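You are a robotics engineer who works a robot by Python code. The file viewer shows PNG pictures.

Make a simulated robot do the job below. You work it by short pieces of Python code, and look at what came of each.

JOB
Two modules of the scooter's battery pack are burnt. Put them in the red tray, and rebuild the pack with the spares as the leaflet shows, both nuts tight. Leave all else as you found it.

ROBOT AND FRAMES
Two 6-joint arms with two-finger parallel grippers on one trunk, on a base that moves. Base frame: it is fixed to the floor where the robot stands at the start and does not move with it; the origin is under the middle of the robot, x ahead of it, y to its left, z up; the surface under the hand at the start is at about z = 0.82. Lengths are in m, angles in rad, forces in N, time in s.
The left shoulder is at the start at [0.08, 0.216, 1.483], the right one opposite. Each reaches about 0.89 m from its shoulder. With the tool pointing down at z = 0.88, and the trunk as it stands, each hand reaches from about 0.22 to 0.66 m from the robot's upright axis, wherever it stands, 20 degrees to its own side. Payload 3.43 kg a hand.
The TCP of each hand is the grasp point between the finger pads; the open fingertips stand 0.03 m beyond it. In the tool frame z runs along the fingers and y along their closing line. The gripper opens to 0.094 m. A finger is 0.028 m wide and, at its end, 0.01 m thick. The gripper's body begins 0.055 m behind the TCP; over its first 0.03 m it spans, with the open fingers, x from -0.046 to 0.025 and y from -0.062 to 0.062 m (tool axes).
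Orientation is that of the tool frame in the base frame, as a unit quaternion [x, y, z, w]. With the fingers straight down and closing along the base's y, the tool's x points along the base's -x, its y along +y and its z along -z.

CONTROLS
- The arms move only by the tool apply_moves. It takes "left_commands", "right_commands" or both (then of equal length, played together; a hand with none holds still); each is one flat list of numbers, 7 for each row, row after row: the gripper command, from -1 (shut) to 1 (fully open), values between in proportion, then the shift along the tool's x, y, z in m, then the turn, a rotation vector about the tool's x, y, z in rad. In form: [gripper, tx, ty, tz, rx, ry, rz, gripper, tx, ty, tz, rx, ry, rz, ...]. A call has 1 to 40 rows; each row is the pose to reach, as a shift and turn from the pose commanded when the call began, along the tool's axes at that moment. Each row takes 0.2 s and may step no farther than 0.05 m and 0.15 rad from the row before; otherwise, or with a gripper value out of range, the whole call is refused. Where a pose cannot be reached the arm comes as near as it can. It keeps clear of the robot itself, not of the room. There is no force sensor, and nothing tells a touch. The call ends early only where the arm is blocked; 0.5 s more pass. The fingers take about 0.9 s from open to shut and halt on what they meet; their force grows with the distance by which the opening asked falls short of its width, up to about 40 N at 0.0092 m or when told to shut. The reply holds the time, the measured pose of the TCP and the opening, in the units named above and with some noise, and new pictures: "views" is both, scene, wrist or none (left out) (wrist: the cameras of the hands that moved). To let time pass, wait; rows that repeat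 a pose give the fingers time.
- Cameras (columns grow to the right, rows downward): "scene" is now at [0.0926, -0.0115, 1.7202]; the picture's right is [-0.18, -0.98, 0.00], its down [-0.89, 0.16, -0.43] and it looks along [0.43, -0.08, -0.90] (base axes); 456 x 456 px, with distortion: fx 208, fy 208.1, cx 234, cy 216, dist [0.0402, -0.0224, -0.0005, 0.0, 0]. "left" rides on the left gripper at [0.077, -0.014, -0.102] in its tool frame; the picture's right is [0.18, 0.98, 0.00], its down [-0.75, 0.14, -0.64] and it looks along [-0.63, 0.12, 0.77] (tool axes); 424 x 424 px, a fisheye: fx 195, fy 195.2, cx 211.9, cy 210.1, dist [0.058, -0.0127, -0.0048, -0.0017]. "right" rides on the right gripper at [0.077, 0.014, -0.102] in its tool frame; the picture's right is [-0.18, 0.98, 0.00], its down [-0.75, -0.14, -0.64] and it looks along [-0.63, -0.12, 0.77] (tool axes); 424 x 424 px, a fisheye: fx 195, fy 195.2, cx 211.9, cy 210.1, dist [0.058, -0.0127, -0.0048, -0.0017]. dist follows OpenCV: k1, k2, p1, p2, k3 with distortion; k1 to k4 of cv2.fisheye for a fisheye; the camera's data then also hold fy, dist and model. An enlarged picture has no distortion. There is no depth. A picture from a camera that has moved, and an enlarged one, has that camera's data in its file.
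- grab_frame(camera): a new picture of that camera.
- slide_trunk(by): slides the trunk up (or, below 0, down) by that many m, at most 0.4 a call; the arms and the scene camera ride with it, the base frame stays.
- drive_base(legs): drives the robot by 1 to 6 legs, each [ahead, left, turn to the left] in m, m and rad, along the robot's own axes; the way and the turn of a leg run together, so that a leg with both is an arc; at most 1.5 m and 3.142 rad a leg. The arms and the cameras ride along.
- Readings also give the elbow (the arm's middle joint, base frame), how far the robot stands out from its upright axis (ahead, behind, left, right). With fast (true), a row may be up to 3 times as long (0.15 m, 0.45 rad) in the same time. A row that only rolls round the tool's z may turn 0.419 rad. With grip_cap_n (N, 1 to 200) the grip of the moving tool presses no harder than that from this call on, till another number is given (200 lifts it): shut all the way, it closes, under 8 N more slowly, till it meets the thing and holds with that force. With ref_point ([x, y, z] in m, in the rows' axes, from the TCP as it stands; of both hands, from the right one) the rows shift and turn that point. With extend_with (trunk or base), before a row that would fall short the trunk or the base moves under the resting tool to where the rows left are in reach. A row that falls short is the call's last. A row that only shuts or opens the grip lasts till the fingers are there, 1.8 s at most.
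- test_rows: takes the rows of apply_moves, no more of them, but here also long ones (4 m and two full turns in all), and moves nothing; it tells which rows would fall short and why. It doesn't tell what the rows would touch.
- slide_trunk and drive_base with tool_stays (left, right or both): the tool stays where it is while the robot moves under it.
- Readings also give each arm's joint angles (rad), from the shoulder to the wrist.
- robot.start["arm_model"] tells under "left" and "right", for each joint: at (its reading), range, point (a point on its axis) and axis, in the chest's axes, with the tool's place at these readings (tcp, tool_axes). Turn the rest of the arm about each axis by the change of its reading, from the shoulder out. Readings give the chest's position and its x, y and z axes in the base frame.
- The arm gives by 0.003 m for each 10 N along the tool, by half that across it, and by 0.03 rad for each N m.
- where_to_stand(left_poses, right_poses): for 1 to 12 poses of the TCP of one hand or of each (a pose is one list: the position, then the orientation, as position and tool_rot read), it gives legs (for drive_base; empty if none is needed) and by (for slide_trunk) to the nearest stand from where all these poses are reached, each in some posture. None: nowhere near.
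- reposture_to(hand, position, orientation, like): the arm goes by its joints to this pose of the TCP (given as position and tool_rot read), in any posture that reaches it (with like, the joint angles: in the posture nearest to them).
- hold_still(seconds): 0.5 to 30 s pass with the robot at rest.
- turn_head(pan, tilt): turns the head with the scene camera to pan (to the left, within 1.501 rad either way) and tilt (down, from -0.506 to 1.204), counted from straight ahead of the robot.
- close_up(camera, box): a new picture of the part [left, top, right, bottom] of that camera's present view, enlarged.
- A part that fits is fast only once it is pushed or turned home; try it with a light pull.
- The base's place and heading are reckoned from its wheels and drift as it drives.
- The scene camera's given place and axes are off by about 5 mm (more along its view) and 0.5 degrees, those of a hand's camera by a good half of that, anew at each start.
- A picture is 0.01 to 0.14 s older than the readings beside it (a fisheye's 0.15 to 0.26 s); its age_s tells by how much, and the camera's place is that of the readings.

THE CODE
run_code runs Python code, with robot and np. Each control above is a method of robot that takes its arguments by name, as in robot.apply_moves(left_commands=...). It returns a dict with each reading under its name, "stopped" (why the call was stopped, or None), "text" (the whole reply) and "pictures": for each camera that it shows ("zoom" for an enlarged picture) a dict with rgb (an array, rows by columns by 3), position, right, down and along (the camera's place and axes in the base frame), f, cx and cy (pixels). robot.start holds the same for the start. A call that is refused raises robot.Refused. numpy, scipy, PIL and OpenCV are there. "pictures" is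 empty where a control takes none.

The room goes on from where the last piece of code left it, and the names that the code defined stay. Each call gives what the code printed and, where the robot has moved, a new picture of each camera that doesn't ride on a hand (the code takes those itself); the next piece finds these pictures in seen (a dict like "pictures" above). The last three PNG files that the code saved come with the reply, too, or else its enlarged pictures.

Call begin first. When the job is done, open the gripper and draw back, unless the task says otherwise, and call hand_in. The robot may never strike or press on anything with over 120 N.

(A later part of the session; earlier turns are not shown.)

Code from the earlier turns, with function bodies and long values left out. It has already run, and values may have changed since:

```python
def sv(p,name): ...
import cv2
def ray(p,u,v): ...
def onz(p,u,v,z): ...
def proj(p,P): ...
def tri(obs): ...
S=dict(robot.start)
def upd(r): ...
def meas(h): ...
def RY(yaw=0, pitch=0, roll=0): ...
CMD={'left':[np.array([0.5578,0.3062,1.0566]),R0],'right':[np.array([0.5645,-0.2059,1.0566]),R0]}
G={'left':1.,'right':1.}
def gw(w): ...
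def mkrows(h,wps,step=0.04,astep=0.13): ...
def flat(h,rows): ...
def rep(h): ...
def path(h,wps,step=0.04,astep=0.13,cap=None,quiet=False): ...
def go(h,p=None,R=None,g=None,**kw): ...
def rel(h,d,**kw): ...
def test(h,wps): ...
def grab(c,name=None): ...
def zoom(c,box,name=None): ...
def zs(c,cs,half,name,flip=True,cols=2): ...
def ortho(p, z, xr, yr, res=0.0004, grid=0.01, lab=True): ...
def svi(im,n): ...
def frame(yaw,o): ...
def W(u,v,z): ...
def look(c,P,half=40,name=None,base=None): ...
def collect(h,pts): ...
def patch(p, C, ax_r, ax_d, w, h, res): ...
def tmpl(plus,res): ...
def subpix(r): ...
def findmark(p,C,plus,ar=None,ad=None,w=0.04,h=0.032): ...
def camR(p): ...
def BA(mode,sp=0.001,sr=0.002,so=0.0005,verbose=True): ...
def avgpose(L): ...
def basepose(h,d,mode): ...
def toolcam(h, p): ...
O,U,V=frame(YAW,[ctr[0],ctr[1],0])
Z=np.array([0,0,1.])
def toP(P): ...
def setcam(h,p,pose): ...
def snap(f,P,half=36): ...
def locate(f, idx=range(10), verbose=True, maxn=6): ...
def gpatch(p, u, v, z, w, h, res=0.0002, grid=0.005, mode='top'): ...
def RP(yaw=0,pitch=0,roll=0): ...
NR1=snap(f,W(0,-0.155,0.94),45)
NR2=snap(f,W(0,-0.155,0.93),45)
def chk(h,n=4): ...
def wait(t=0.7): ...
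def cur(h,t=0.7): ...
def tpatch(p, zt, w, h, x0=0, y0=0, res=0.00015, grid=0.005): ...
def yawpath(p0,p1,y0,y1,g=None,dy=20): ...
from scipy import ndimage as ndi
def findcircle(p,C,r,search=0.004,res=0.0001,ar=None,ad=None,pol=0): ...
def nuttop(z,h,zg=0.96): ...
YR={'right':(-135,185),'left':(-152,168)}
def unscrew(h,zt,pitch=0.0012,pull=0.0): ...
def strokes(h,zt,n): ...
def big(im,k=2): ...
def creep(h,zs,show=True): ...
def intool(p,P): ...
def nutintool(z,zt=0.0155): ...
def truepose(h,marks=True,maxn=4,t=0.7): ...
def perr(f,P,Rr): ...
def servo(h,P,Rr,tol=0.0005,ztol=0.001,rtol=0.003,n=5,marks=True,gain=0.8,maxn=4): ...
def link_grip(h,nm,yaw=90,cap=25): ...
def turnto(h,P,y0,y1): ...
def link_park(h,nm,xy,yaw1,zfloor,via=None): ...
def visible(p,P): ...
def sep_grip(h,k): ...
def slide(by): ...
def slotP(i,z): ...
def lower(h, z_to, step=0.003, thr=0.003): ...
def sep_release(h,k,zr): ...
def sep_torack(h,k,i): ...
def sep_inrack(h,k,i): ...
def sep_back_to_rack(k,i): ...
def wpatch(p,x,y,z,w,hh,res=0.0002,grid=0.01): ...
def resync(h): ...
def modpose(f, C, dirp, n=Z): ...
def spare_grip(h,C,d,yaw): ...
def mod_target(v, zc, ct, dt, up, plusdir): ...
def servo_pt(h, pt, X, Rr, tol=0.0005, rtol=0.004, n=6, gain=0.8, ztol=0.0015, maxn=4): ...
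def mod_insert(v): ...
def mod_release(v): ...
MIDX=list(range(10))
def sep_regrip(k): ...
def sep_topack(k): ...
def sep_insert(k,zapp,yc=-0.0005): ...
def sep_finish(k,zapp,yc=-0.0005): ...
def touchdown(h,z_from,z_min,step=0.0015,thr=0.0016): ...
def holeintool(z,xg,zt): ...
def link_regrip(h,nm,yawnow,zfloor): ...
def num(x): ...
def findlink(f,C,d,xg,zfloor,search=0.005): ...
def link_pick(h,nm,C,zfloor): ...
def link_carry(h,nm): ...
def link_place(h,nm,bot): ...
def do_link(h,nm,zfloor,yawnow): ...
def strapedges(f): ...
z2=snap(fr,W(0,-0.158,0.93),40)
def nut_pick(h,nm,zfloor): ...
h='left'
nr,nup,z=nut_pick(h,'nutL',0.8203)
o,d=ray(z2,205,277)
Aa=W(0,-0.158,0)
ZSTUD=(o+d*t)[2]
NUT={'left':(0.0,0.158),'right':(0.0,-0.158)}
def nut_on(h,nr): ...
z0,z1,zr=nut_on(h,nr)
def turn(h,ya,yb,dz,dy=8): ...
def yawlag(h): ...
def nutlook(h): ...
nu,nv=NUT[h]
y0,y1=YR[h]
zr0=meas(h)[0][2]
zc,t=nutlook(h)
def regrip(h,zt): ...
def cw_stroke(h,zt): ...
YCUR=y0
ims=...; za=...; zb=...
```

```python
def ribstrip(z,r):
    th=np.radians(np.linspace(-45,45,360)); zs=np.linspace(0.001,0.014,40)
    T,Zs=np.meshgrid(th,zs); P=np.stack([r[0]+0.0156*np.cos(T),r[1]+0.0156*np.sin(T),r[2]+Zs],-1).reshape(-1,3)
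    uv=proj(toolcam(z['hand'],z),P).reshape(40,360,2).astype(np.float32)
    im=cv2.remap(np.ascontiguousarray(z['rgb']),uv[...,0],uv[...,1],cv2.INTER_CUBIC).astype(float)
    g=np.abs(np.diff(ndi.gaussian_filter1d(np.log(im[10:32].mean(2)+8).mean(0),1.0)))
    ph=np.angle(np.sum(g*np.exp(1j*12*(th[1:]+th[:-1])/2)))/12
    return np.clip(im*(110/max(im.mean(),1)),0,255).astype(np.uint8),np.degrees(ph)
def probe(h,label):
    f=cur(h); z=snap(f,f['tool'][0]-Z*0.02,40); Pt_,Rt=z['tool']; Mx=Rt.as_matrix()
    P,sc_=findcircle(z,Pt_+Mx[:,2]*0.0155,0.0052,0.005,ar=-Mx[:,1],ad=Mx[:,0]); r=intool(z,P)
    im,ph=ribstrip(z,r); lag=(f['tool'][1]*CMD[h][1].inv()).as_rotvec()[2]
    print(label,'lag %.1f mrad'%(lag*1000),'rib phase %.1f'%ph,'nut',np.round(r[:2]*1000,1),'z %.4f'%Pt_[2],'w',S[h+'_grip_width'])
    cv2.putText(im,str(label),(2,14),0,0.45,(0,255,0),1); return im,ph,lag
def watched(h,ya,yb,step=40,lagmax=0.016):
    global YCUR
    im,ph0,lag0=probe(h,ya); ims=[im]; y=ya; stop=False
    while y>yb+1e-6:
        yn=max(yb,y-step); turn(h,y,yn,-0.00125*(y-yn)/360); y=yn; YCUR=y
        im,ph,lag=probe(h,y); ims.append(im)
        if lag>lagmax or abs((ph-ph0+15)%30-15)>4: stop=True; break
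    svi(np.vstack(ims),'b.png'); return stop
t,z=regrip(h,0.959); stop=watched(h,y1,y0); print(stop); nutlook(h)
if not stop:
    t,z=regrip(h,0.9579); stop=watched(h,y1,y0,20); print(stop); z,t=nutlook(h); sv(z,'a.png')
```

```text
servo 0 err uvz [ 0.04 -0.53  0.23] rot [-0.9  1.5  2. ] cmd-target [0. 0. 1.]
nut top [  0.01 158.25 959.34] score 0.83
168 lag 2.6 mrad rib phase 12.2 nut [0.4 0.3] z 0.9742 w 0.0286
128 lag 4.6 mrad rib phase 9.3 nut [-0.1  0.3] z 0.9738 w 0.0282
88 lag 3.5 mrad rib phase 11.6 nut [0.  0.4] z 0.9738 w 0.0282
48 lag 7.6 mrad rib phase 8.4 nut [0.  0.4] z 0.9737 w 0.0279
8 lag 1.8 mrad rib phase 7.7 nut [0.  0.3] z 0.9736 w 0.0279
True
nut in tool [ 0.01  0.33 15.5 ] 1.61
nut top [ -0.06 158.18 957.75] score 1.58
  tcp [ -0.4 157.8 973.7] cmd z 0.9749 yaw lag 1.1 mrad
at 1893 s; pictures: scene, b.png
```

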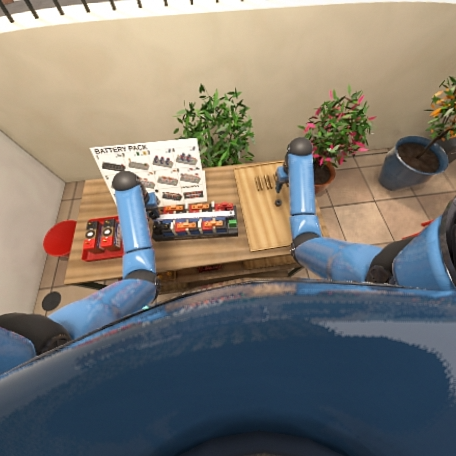

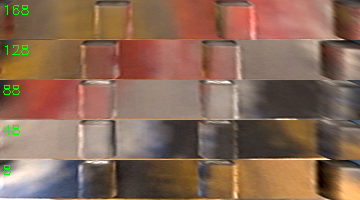

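```python
def watched(h,ya,yb,step=40,lagmax=0.016,slip=7):
    global YCUR
    im,ph0,lag0=probe(h,ya); ims=[im]; y=ya; stop=False
    while y>yb+1e-6:
        yn=max(yb,y-step); turn(h,y,yn,-0.00125*(y-yn)/360); y=yn; YCUR=y
        im,ph,lag=probe(h,y); ims.append(im)
        if lag>lagmax or abs((ph-ph0+15)%30-15)>slip: stop=True; break
    svi(np.vstack(ims),'b.png'); return stop
stop=watched(h,8,y0); print(stop); nutlook(h)
if not stop:
    t,z=regrip(h,0.9577); stop=watched(h,y1,y0,16); print(stop); z,t=nutlook(h); sv(z,'a.png')
```

```text
8 lag 1.7 mrad rib phase 7.7 nut [-0.   0.3] z 0.9736 w 0.0279
-32 lag 7.3 mrad rib phase 7.7 nut [0.  0.4] z 0.9730 w 0.0279
-72 lag 8.2 mrad rib phase 7.3 nut [0.  0.4] z 0.9734 w 0.0279
-112 lag 4.2 mrad rib phase 7.4 nut [0.  0.4] z 0.9735 w 0.0279
-152 lag -0.3 mrad rib phase 8.3 nut [-0.   0.2] z 0.9735 w 0.0279
False
nut in tool [-0.05  0.23 15.5 ] 1.13
nut top [ -0.3  158.38 957.98] score 1.14
  tcp [ -0.2 158.8 973.9] cmd z 0.9744 yaw lag 0.1 mrad
servo 1 err uvz [-0.47 -0.26 -0.56] rot [-1.   1.7  1.5] cmd-target [-0.1 -1.1  0.5]
nut top [  0.   158.16 958.19] score 0.93
168 lag 3.3 mrad rib phase -1.5 nut [-0.8  0.4] z 0.9719 w 0.0284
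152 lag 3.5 mrad rib phase -5.7 nut [0.  0.4] z 0.9717 w 0.0282
136 lag 10.7 mrad rib phase -6.3 nut [0.1 0.4] z 0.9719 w 0.0282
120 lag 4.9 mrad rib phase -6.5 nut [0.2 0.2] z 0.9717 w 0.0282
104 lag 6.2 mrad rib phase -5.1 nut [0.1 0.3] z 0.9716 w 0.028
88 lag 0.6 mrad rib phase -6.9 nut [0.1 0.3] z 0.9716 w 0.028
72 lag 5.1 mrad rib phase -7.0 nut [0.  0.4] z 0.9713 w 0.028
56 lag 8.9 mrad rib phase -4.4 nut [0.  0.4] z 0.9713 w 0.028
40 lag 3.0 mrad rib phase -5.9 nut [0.1 0.4] z 0.9716 w 0.028
24 lag 3.6 mrad rib phase -6.8 nut [0.  0.4] z 0.9712 w 0.028
8 lag 6.1 mrad rib phase -6.7 nut [0.  0.4] z 0.9715 w 0.028
-8 lag 10.8 mrad rib phase -7.7 nut [0.  0.5] z 0.9718 w 0.028
-24 lag 9.6 mrad rib phase -6.9 nut [0.  0.5] z 0.9713 w 0.028
-40 lag 6.9 mrad rib phase -7.5 nut [0.1 0.5] z 0.9709 w 0.028
-56 lag 3.7 mrad rib phase -6.3 nut [0.1 0.5] z 0.9723 w 0.028
-72 lag 3.1 mrad rib phase -7.1 nut [-0.   0.5] z 0.9713 w 0.028
-88 lag 7.9 mrad rib phase -7.4 nut [-0.   0.5] z 0.9719 w 0.028
-104 lag 3.0 mrad rib phase -7.7 nut [-0.1  0.5] z 0.9708 w 0.028
-120 lag 2.4 mrad rib phase -7.2 nut [-0.   0.4] z 0.9710 w 0.028
-136 lag 8.4 mrad rib phase -7.6 nut [0.  0.3] z 0.9711 w 0.028
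-152 lag 2.9 mrad rib phase -7.5 nut [0.1 0.3] z 0.9710 w 0.028
False
nut in tool [ 0.07  0.27 15.5 ] 0.98
nut top [ -0.19 158.24 956.56] score 0.99
  tcp [ -0.7 158.2 971.5] cmd z 0.9726 yaw lag 2.1 mrad
at 1954 s; pictures: scene, b.png, a.png
```

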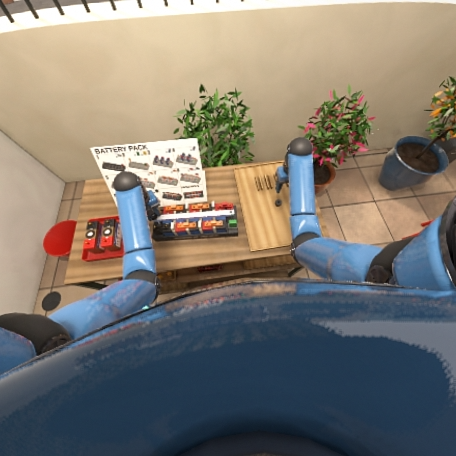

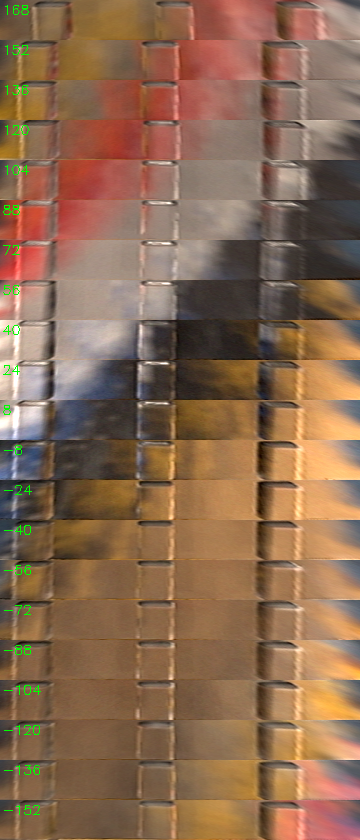

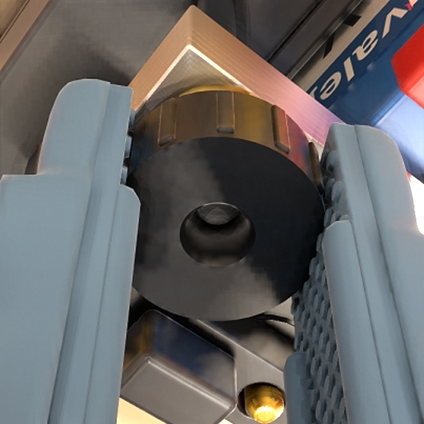

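```python
t,z=regrip(h,0.957); stop=watched(h,y1,y1-160,10,slip=9); print(stop); z,t=nutlook(h); sv(z,'a.png')
```

```text
servo 1 err uvz [ 0.6  -0.23  0.51] rot [-0.2  2.3  3.6] cmd-target [ 0.  -0.6  1.6]
nut top [  0.01 158.19 956.69] score 0.92
168 lag 3.8 mrad rib phase 13.6 nut [-0.6  0.3] z 0.9730 w 0.0288
158 lag 3.1 mrad rib phase 8.8 nut [0.4 0.3] z 0.9723 w 0.028
148 lag 7.7 mrad rib phase 8.6 nut [0.4 0.3] z 0.9721 w 0.028
138 lag 6.6 mrad rib phase 8.0 nut [0.4 0.3] z 0.9716 w 0.0277
128 lag 4.1 mrad rib phase 8.7 nut [0.4 0.3] z 0.9717 w 0.0277
118 lag 8.4 mrad rib phase 9.2 nut [0.4 0.2] z 0.9718 w 0.0277
108 lag 3.9 mrad rib phase 8.4 nut [0.4 0.3] z 0.9717 w 0.0277
98 lag 3.0 mrad rib phase 9.2 nut [0.4 0.3] z 0.9724 w 0.0277
88 lag 6.8 mrad rib phase 10.4 nut [0.4 0.3] z 0.9721 w 0.0277
78 lag 1.6 mrad rib phase 10.0 nut [0.4 0.3] z 0.9719 w 0.0277
68 lag 4.6 mrad rib phase 8.7 nut [0.4 0.3] z 0.9718 w 0.0277
58 lag 3.2 mrad rib phase 7.8 nut [0.4 0.2] z 0.9720 w 0.0277
48 lag 22.8 mrad rib phase 3.1 nut [-0.6  0.3] z 0.9726 w 0.0281
True
nut in tool [-0.63  0.31 15.5 ] 1.47
nut top [  0.11 157.94 956.5 ] score 1.48
  tcp [ -0.2 157.  972.4] cmd z 0.9736 yaw lag 21.4 mrad
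at 1982 s; pictures: scene, b.png, a.png
```

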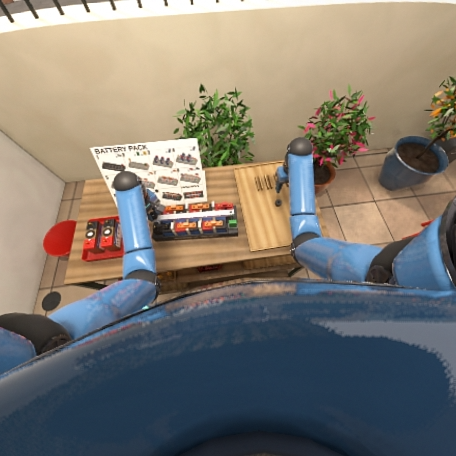

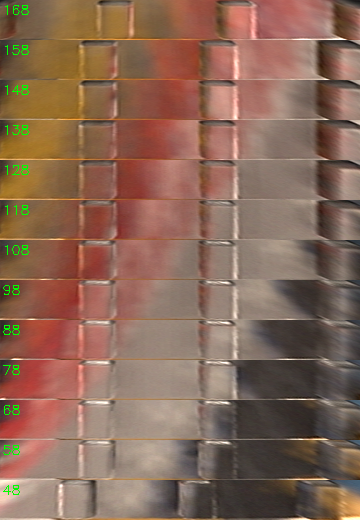

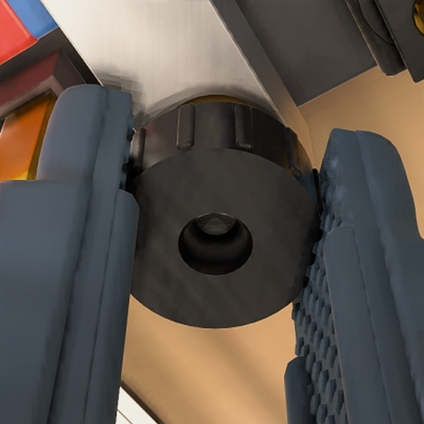

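```python
def finish_nut(h,n=5,step=5):
    global YCUR
    im,ph,lag=probe(h,YCUR); ims=[im]
    for i in range(n):
        turn(h,YCUR,YCUR-step,0); YCUR-=step
        im,ph2,lag2=probe(h,YCUR); ims.append(im)
        print('    nut turned by about %.1f deg'%(step-np.degrees(lag2-lag)+((ph2-ph+15)%30-15))); ph,lag=ph2,lag2
        if lag2>0.05: break
    svi(np.vstack(ims),'b.png')
finish_nut(h,5); f=locate(cur(h),MIDX)
```

```text
48 lag 22.6 mrad rib phase 3.0 nut [-0.6  0.3] z 0.9726 w 0.0281
43 lag 20.4 mrad rib phase -1.5 nut [-1.2  0.3] z 0.9722 w 0.0286
    nut turned by about 0.7 deg
38 lag 24.2 mrad rib phase -5.9 nut [-0.5  0.3] z 0.9731 w 0.0296
    nut turned by about 0.3 deg
33 lag 20.0 mrad rib phase -12.2 nut [-0.1  0.3] z 0.9730 w 0.0299
    nut turned by about -1.0 deg
28 lag 12.3 mrad rib phase 12.4 nut [-0.7  0.3] z 0.9726 w 0.0298
    nut turned by about 0.1 deg
23 lag 11.5 mrad rib phase 6.4 nut [-0.3  0.3] z 0.9728 w 0.0297
    nut turned by about -1.0 deg
located by [1, 2, 0, 3, 5] cost 4.9 corr [-0.  -0.4 -0.3  0.4 -0.2 -1.8] true-cmd (u,v,z) [-0.6  0.1 -1.1] rot [-0.5 -1.8  9.7]
at 1989 s; pictures: scene, b.png
```

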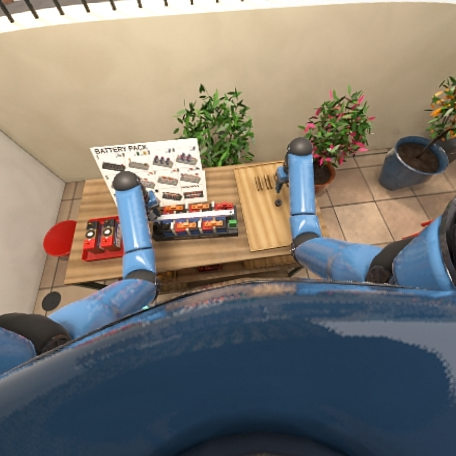

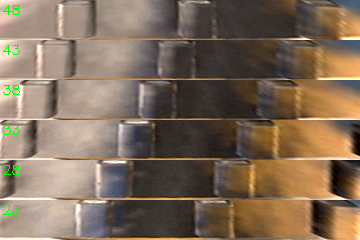

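```python
go(h,g=-1,cap=200,quiet=True); finish_nut(h,3,6)
go(h,g=gw(0.046),cap=40,quiet=True); f=truepose(h); zl=snap(f,f['tool'][0]-Z*0.02,40); nuttop(zl,h,0.9566)
rel(h,[0,0,0.04],step=0.01,quiet=True)
turnto(h,np.array([0.46,0.42,1.015]),YCUR,7)
h='right'
nr,nup,z=nut_pick(h,'nutR',0.8275); svi(np.hstack([zl['rgb'],z['rgb']]),'a.png')
```

```text
23 lag 11.4 mrad rib phase 6.2 nut [-0.3  0.3] z 0.9728 w 0.0297
17 lag 6.1 mrad rib phase 0.7 nut [-0.7  0.3] z 0.9726 w 0.0291
    nut turned by about 0.8 deg
11 lag 0.9 mrad rib phase -5.0 nut [-0.4  0.3] z 0.9724 w 0.0281
    nut turned by about 0.5 deg
5 lag 25.8 mrad rib phase -9.1 nut [-0.2  0.2] z 0.9730 w 0.0282
    nut turned by about 0.5 deg
nut top [ -0.03 158.1  956.57] score 1.23
resync right [-0.2 -0.2 -1.6] [ 3.7 -3.4  1.8]
  nut [ 0.5312 -0.3004  0.8565] 1.61 in tool [-1.3 -0.4 58.4]
  nut [ 0.5308 -0.3006  0.8565] 1.65 in tool [-0.   0.1 39.7]
  nut [ 0.5303 -0.3001  0.8565] 1.64 in tool [ 0.3  1.  16.7]
  nut [ 0.5316 -0.2999  0.8565] 1.53 in tool [-0.1 -0.2 16.7]
  nut [ 0.5309 -0.3002  0.8565] 1.53 in tool [ 0.2 -0.1 15.3]
right pos [ 0.5312 -0.2996  0.8728] err(mm) [0.4 0.1 1.8] rerr [-0.001 -0.002  0.003] w 0.0281 t 2008.9
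nut in tool [ 0.51 -0.08 15.19] 1.73
up [ 0.0006  0.0033 -1.    ]
at 2013 s; pictures: scene, b.png, a.png
```

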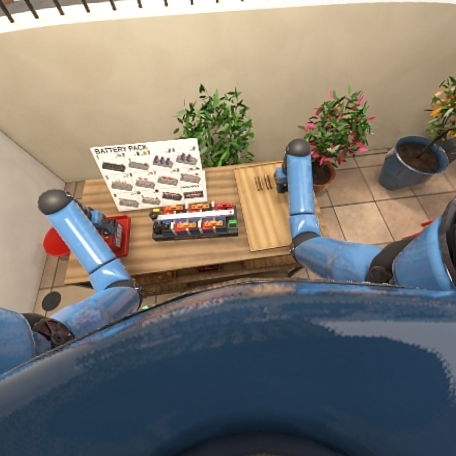

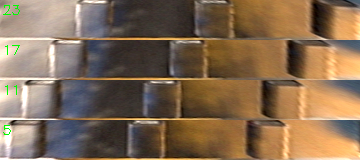

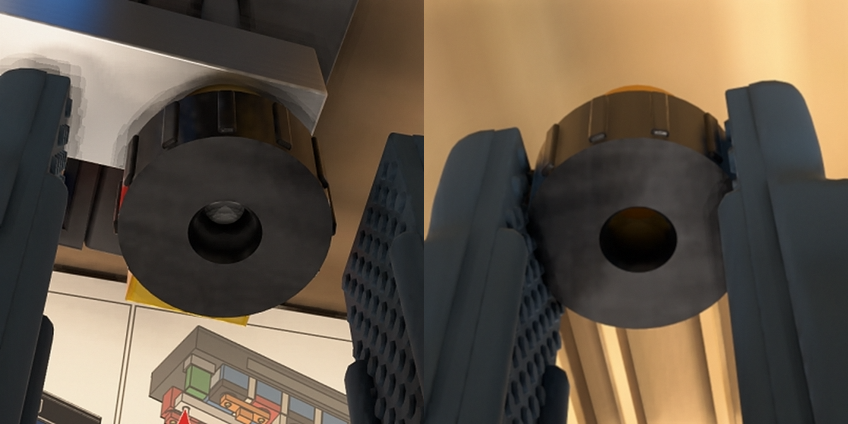

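```python
nr=np.array([-0.0002,-0.0001,0.0163])
z0,z1,zr=nut_on(h,nr); svi(np.hstack([z['rgb'] for z in(z0,z1) if z]),'a.png')
assert zr and zr<0.983
nu,nv=NUT[h]; y0,y1=YR[h]
go(h,W(nu,nv,zr-0.0015),RP(y1),quiet=True)
turn(h,y1,y1-160,-0.0006); za,t=nutlook(h)
turn(h,y1-160,y0,-0.0006); zb,t=nutlook(h); YCUR=y0
zr0=meas(h)[0][2]; rel(h,Z*0.005,quiet=True); wait(); print('rise on pull',meas(h)[0][2]-zr0); zc,t=nutlook(h); rel(h,-Z*0.0035,quiet=True)
svi(np.hstack([za['rgb'],zb['rgb']]),'b.png')
```

```text
resync right [-0.2 -0.7 -0.4] [-2.5  0.2 -0.6]
servo 4 err uvz [-0.34 -0.1  -0.19] rot [-3.6 -1.8 -2.8]
lowered to 0.9837727648797856 read [ 0.4812 -0.0613  0.9852]
  cmd 0.9823 read 0.9818 [ 0.8  1.4 -0.5]
  cmd 0.9808 read 0.9815 [1.2 2.  0.7]
  cmd 0.9793 read 0.9805 [0.6 0.2 1.2]
  cmd 0.9778 read 0.9788 [1. 2. 1.]
  cmd 0.9763 read 0.9796 [0.4 1.7 3.3]
  cmd 0.9748 read 0.9789 [0.5 1.8 4.1]
  cmd 0.9733 read 0.9789 [0.5 1.8 5.6]
tcp [-0.0003 -0.1578  0.9778]
nut top [   0.02 -157.79  962.45] score 0.87
nut in tool [-0.33 -0.15 16.3 ] 0.86
nut in tool [ 0.25 -0.12 15.5 ] 1.65
nut top [  -0.17 -157.32  963.71] score 1.65
  tcp [   0.1 -157.   978.9] cmd z 0.9768 yaw lag 1.5 mrad
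nut in tool [ 0.22 -0.11 15.5 ] 1.2
nut top [  -0.18 -157.74  960.99] score 1.19
  tcp [   0.2 -157.7  977.2] cmd z 0.9762 yaw lag -2.8 mrad
rise on pull 0.0
nut in tool [ 0.22 -0.11 15.5 ] 1.22
nut top [  -0.17 -157.74  961.03] score 1.21
  tcp [   0.2 -157.7  977.2] cmd z 0.9812 yaw lag -2.8 mrad
at 2063 s; pictures: scene, a.png, b.png
```

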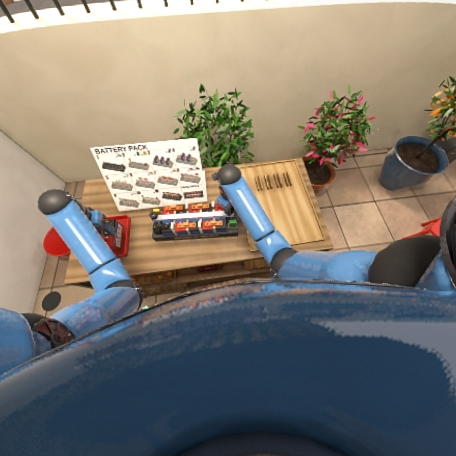

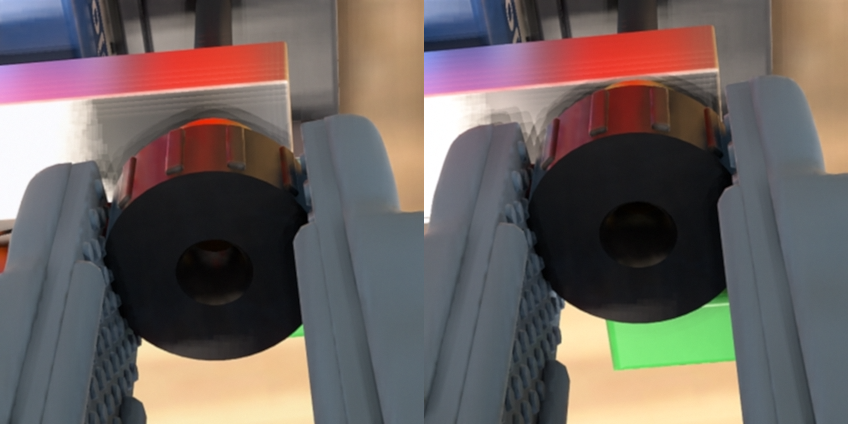

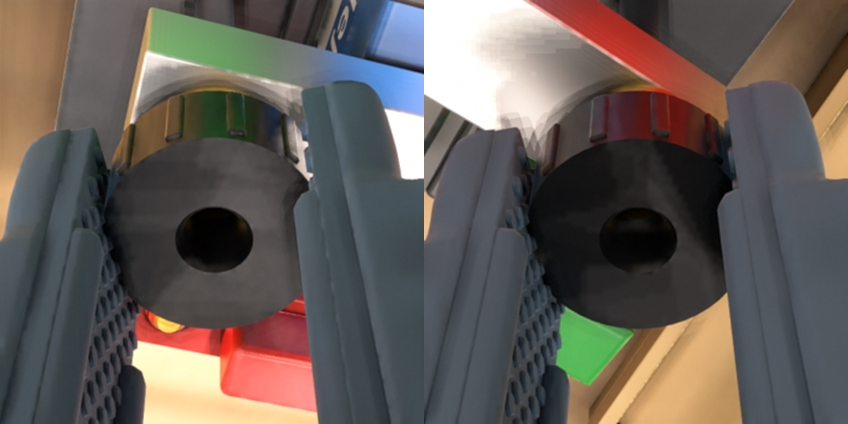

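```python
ims=[]
for zt in(0.961,0.9599,0.9588):
    za,zb=cw_stroke(h,zt); ims+=[zb['rgb']]
svi(cv2.resize(np.hstack(ims),None,fx=0.7,fy=0.7,interpolation=cv2.INTER_AREA),'a.png')
```

```text
servo 1 err uvz [-0.31  0.42  0.65] rot [ 4.2  1.9 -3.4] cmd-target [-0.9 -1.1  0.2]
nut top [   0.05 -157.58  961.99] score 0.79
nut in tool [-0.87 -0.12 15.5 ] 1.02
nut top [  -0.08 -157.88  959.95] score 1.02
  tcp [   0.2 -157.6  974.7] cmd z 0.9756 yaw lag -0.9 mrad
servo 1 err uvz [0.5  0.32 0.1 ] rot [ 0.6 -0.9  2.8] cmd-target [-1.2 -1.1  0.5]
nut top [   0.04 -157.65  960.54] score 0.79
nut in tool [-1.09 -0.18 15.5 ] 1.04
nut top [  -0.04 -157.95  959.28] score 1.04
  tcp [   0.7 -157.4  974.5] cmd z 0.9748 yaw lag 1.7 mrad
servo 1 err uvz [ 0.17 -0.32  0.03] rot [-3.5 -4.1  4.4] cmd-target [-0.8 -1.6 -0.4]
nut top [   0.04 -157.65  959.47] score 0.78
nut in tool [-1.08 -0.23 15.5 ] 0.97
nut top [  -0.03 -157.95  958.35] score 0.98
  tcp [   0.5 -157.6  973.2] cmd z 0.9728 yaw lag -0.9 mrad
at 2144 s; pictures: scene, a.png
```

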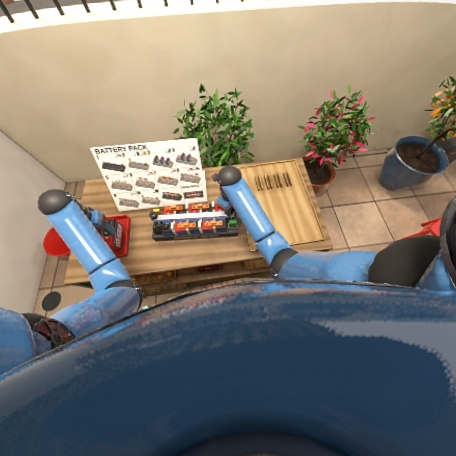

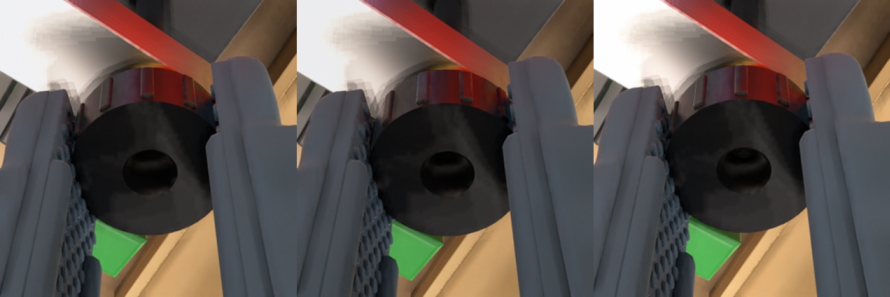

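```python
t,z=regrip(h,0.958); stop=watched(h,y1,y0,32,slip=9); print(stop); z,t=nutlook(h)
if not stop:
    t,z=regrip(h,0.957); stop=watched(h,y1,y1-240,12,slip=9); print(stop); z,t=nutlook(h)
sv(z,'a.png')
```

```text
servo 1 err uvz [-0.1   0.69 -0.07] rot [-1.3  0.9 -3.7] cmd-target [-0.7 -1.2 -0.2]
nut top [   0.05 -157.55  958.97] score 0.83
185 lag -5.6 mrad rib phase 0.0 nut [-0.7 -0.3] z 0.9738 w 0.0287
153 lag 0.6 mrad rib phase -3.7 nut [ 0.3 -0.3] z 0.9733 w 0.0281
121 lag 1.2 mrad rib phase -5.8 nut [ 0.3 -0.2] z 0.9734 w 0.0281
89 lag 1.8 mrad rib phase -5.5 nut [ 0.3 -0.1] z 0.9734 w 0.028
57 lag 2.8 mrad rib phase -5.6 nut [ 0.3 -0.1] z 0.9739 w 0.028
25 lag 2.2 mrad rib phase -5.0 nut [ 0.3 -0.2] z 0.9743 w 0.028
-7 lag -0.8 mrad rib phase -4.7 nut [ 0.3 -0.1] z 0.9731 w 0.028
-39 lag 4.0 mrad rib phase -6.7 nut [ 0.3 -0.2] z 0.9724 w 0.028
-71 lag 0.5 mrad rib phase -8.2 nut [ 0.3 -0.1] z 0.9725 w 0.028
-103 lag 5.1 mrad rib phase -6.7 nut [ 0.3 -0.1] z 0.9725 w 0.028
-135 lag 4.1 mrad rib phase -5.7 nut [ 0.2 -0.1] z 0.9728 w 0.028
False
nut in tool [ 0.22 -0.1  15.5 ] 1.02
nut top [  -0.06 -157.91  957.57] score 1.02
  tcp [  -0.1 -158.   973.2] cmd z 0.9722 yaw lag 3.6 mrad
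servo 1 err uvz [ 0.42  0.21 -0.06] rot [-1.1  4.5 -2.9] cmd-target [-1.1 -1.4 -0.3]
nut top [   0.03 -157.7   958.22] score 0.82
185 lag 1.8 mrad rib phase 12.9 nut [-0.7 -0.3] z 0.9713 w 0.0284
173 lag 3.8 mrad rib phase 8.7 nut [-0.7 -0.3] z 0.9719 w 0.028
161 lag 1.0 mrad rib phase 9.7 nut [-0.7 -0.4] z 0.9718 w 0.028
149 lag 4.1 mrad rib phase 9.8 nut [-0.6 -0.4] z 0.9717 w 0.028
137 lag 3.0 mrad rib phase 8.6 nut [-0.6 -0.4] z 0.9714 w 0.028
125 lag 1.6 mrad rib phase 8.2 nut [-0.6 -0.4] z 0.9713 w 0.028
113 lag 2.3 mrad rib phase 7.9 nut [-0.6 -0.3] z 0.9714 w 0.028
101 lag 0.7 mrad rib phase 8.6 nut [-0.6 -0.3] z 0.9715 w 0.028
89 lag -1.0 mrad rib phase 9.3 nut [-0.7 -0.2] z 0.9717 w 0.0279
77 lag 0.9 mrad rib phase 8.6 nut [-0.7 -0.2] z 0.9717 w 0.0279
65 lag -0.7 mrad rib phase 9.1 nut [-0.6 -0.2] z 0.9718 w 0.0279
53 lag -0.4 mrad rib phase 9.1 nut [-0.6 -0.2] z 0.9714 w 0.0279
41 lag 16.3 mrad rib phase 4.8 nut [-0.7 -0.3] z 0.9712 w 0.0284
True
nut in tool [-0.68 -0.27 15.5 ] 1.35
nut top [  -0.14 -157.77  957.51] score 1.36
  tcp [  -0.2 -157.7  971.9] cmd z 0.9717 yaw lag 16.5 mrad
at 2209 s; pictures: scene, b.png, a.png
```

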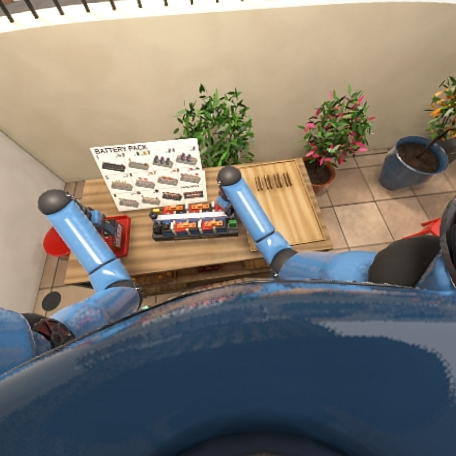

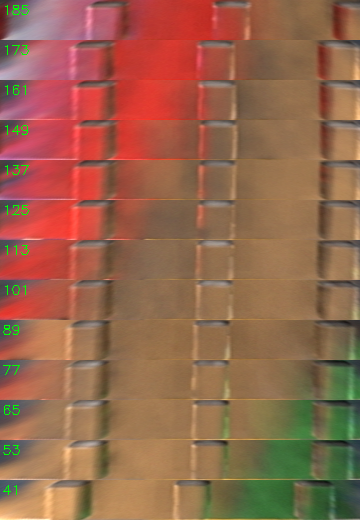

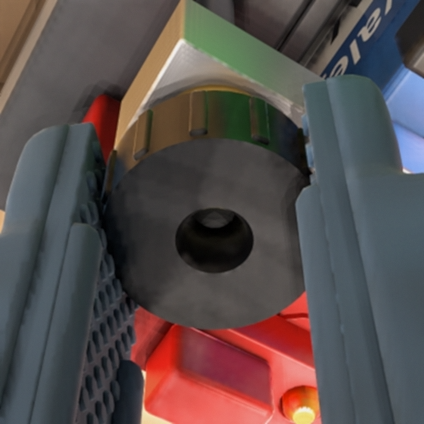

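```python
go(h,g=-1,cap=200,quiet=True); finish_nut(h,4,5)
go(h,g=gw(0.046),cap=40,quiet=True); f=locate(cur(h),MIDX); zl=snap(f,f['tool'][0]-Z*0.02,40); nuttop(zl,h,0.957)
rel(h,[0,0,0.04],step=0.01,quiet=True); G[h]=1
turnto(h,W(0.06,-0.15,1.02),YCUR,0)
fa=locate(cur(h),MIDX); E1=snap(fa,W(0,-0.155,0.94),45)
go(h,W(-0.03,-0.15,1.0),RP(0,-35),step=0.025,quiet=True); fb=cur(h); E2=snap(fb,W(0,-0.155,0.93),45)
svi(np.vstack([np.hstack([NR1['rgb'],NR2['rgb']]),np.hstack([E1['rgb'],E2['rgb']])]),'a.png')
```

```text
41 lag 16.0 mrad rib phase 4.4 nut [-0.7 -0.3] z 0.9712 w 0.0282
36 lag 18.7 mrad rib phase -0.3 nut [-1.2 -0.2] z 0.9709 w 0.0289
    nut turned by about 0.2 deg
31 lag 15.4 mrad rib phase -5.9 nut [-1.5 -0.3] z 0.9717 w 0.0294
    nut turned by about -0.4 deg
26 lag 16.4 mrad rib phase -10.9 nut [-1.2 -0.2] z 0.9717 w 0.0295
    nut turned by about -0.0 deg
21 lag 9.8 mrad rib phase 12.7 nut [-0.8 -0.3] z 0.9720 w 0.0295
    nut turned by about -1.1 deg
located by [9, 7, 4, 2, 3, 1] cost 2.3 corr [ 0.3  0.   0.4  1.  -0.  -0.9] true-cmd (u,v,z) [-0.3  1.9  0.7] rot [-0.1 -0.1  0.4]
nut top [  -0.05 -157.73  957.12] score 1.39
located by [9, 8, 6, 7, 5, 4] cost 3.5 corr [-0.4  0.3  0.4  0.7  0.2 -1.1] true-cmd (u,v,z) [0.6 2.7 0.6] rot [-3.  -0.7  1.9]
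at 2222 s; pictures: scene, b.png, a.png
```

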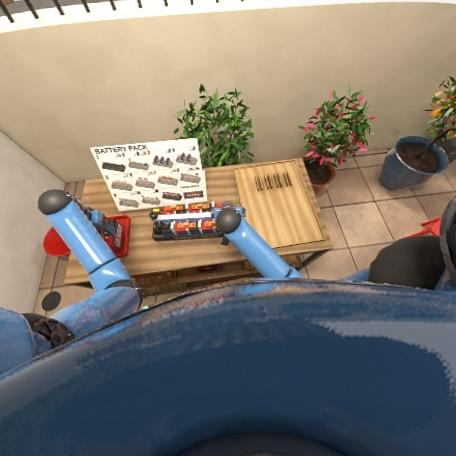

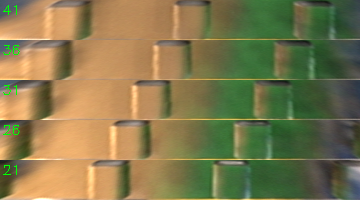

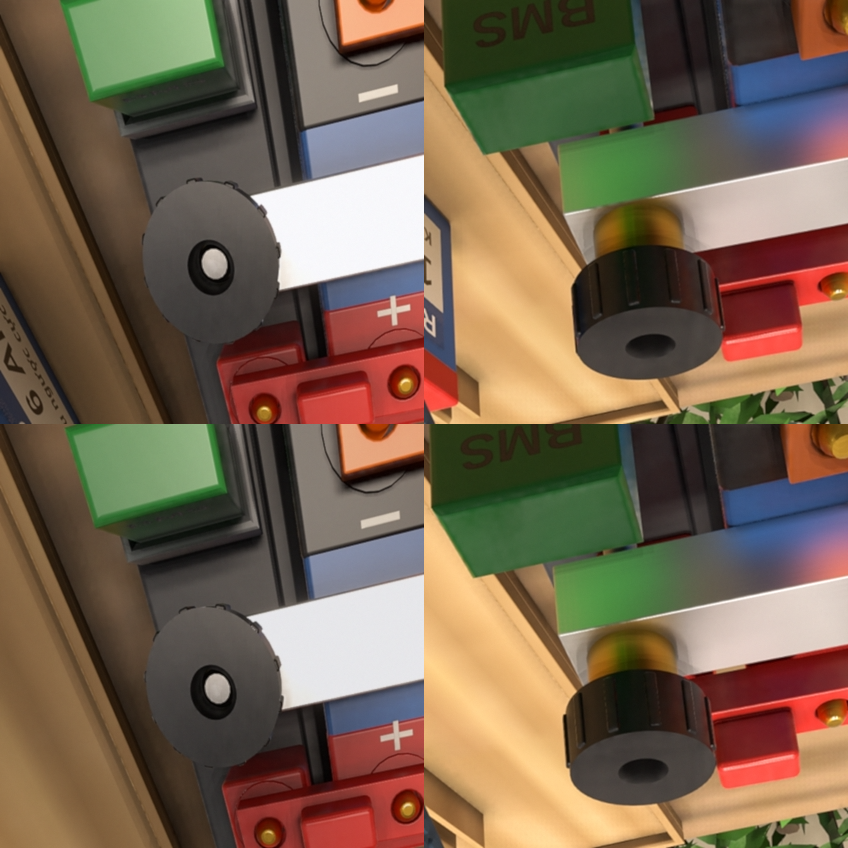

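```python
path('right',[(W(0.0,-0.2,1.02),RP(0,-10),1),([0.48,-0.38,1.03],RY(-15),1)],step=0.03)
h='left'; G[h]=1
path(h,[(W(-0.03,0.25,1.02),RP(0,-15),1),(W(-0.03,0.16,1.005),RP(0,-35),1)],step=0.025)
f=cur(h); E3=snap(f,W(0,0.158,0.93),45)
go(h,[0.56,0.12,1.04],RY(0,-25),step=0.02); f=cur(h)
n1=np.array([0.7715,0.0191,1.0829])-np.array([0.622,0.0264,0.82]); n1/=np.linalg.norm(n1); r1=np.array([-0.055,-0.998,0]); Cp=np.array([0.622,0.0264,0.82])+n1*0.042-r1*0.062
zl=snap(f,Cp,50); lf=patch(zl,Cp,r1,-n1,0.115,0.06,0.115/900)
go(h,W(0.07,0.014,1.045),RP(0),step=0.02); f=locate(cur(h),MIDX)
tiles=[patch(snap(f,W(0,v,0.92),70),W(0,v,0.92),-V,-U,0.13,0.15,0.39/900) for v in(0.13,0,-0.13)]
top=np.hstack(tiles); w_=min(top.shape[1],lf.shape[1])
svi(np.vstack([lf[:,:w_],top[:,:w_]]),'a.png'); sv(E3,'b.png')
```

```text
right pos [ 0.4821 -0.3794  1.0307] err(mm) [2.1 0.6 0.7] rerr [0.001 0.004 0.001] w 0.094 t 2225.3
left pos [0.4889 0.2571 1.0042] err(mm) [-1.8  0.  -0.8] rerr [ 0.001 -0.006  0.004] w 0.0942 t 2227.5
left pos [0.5598 0.1183 1.0393] err(mm) [-0.2 -1.7 -0.7] rerr [ 0.002  0.003 -0.002] w 0.0942 t 2230.3
left pos [0.5726 0.0975 1.0435] err(mm) [ 0.5 -2.4 -1.5] rerr [0.002 0.004 0.003] w 0.0942 t 2232.3
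located by [5, 4, 6, 7, 2, 3] cost 3.9 corr [-0.4  1.1 -0.3  0.3  0.1 -1.2] true-cmd (u,v,z) [-0.  -1.5 -1.3] rot [2.  3.1 2.4]
at 2233 s; pictures: scene, a.png, b.png
```

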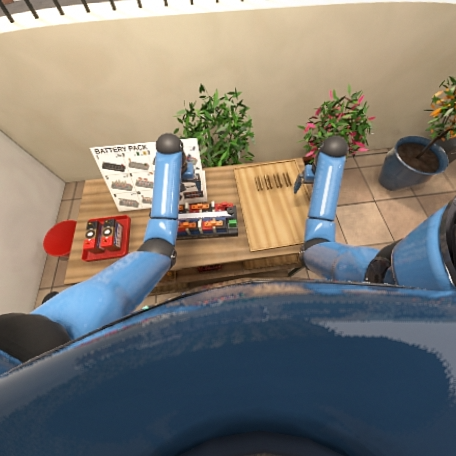

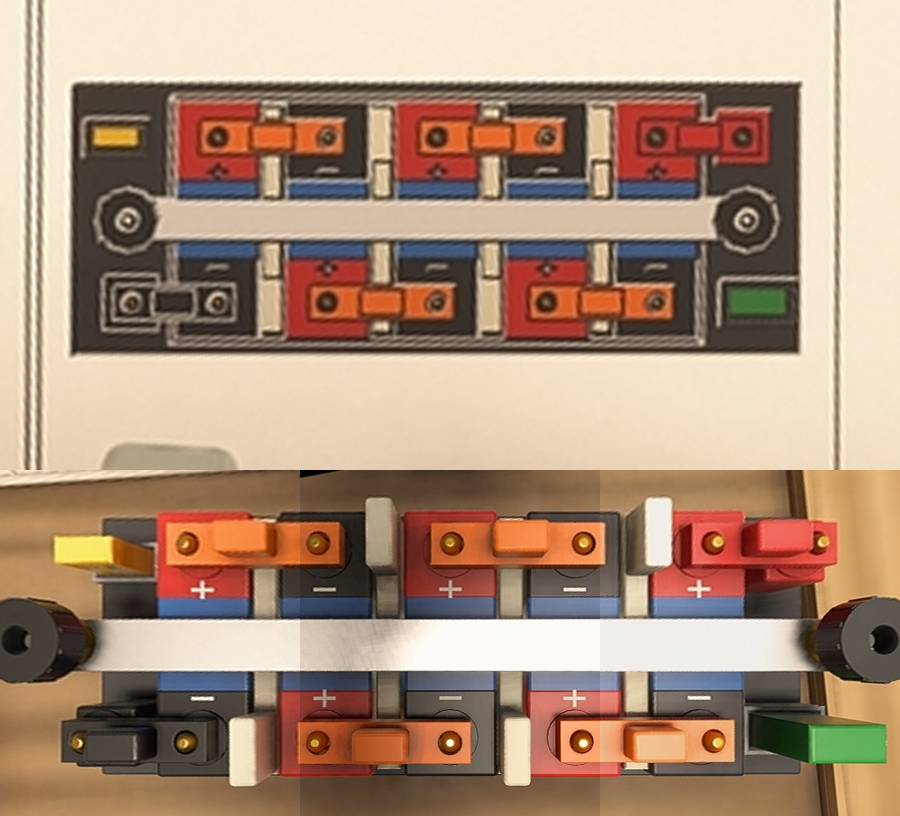

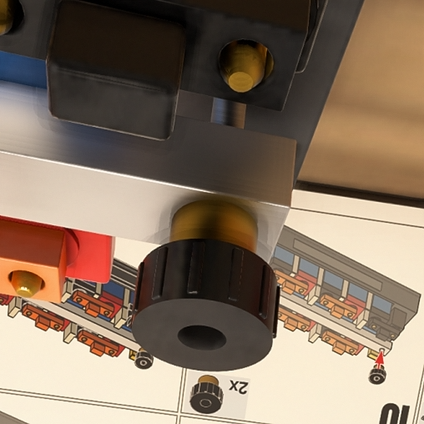

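```python
path('left',[([0.54,0.30,1.045],RY(0),1),([0.50,0.45,1.04],RY(20),1),([0.38,0.60,1.04],RY(40),1)],step=0.035)
path('right',[([0.38,-0.56,1.04],RY(-40),1)],step=0.035)
wait(2)
zoom('scene',[70,130,250,310],'a.png'); zoom('scene',[145,175,245,275],'b.png')
print(S['left_grip_width'],S['right_grip_width'],S['robot x, y, heading'])
```

```text
left pos [0.3796 0.5981 1.0399] err(mm) [-0.4 -1.9 -0.1] rerr [ 0.001 -0.002 -0.   ] w 0.0942 t 2236.9
right pos [ 0.3781 -0.5607  1.0417] err(mm) [-1.9 -0.7  1.7] rerr [ 0.002  0.006 -0.002] w 0.094 t 2238.8
0.0942 0.094 [-0.0007, -0.0008, 0.0]
at 2241 s; pictures: scene, a.png, b.png
```

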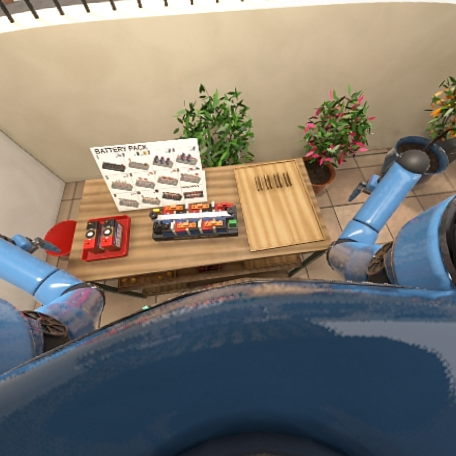

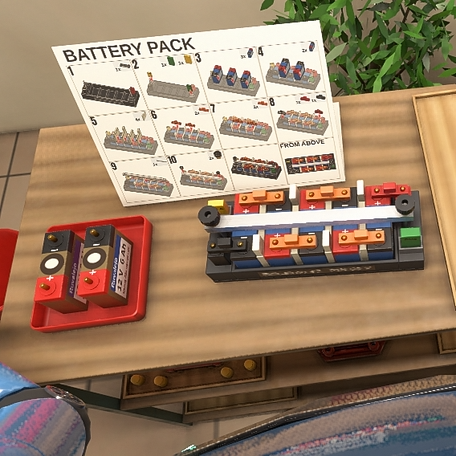

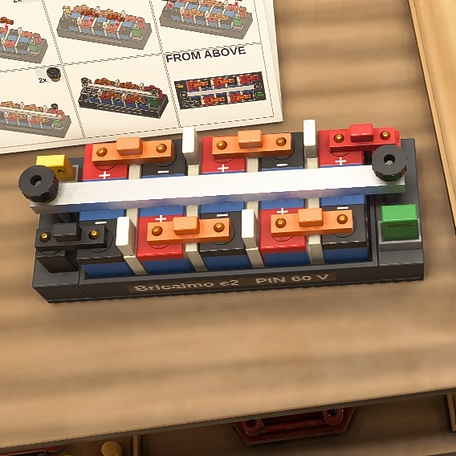

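Request:
hand_in()

```text
Handed in.
```

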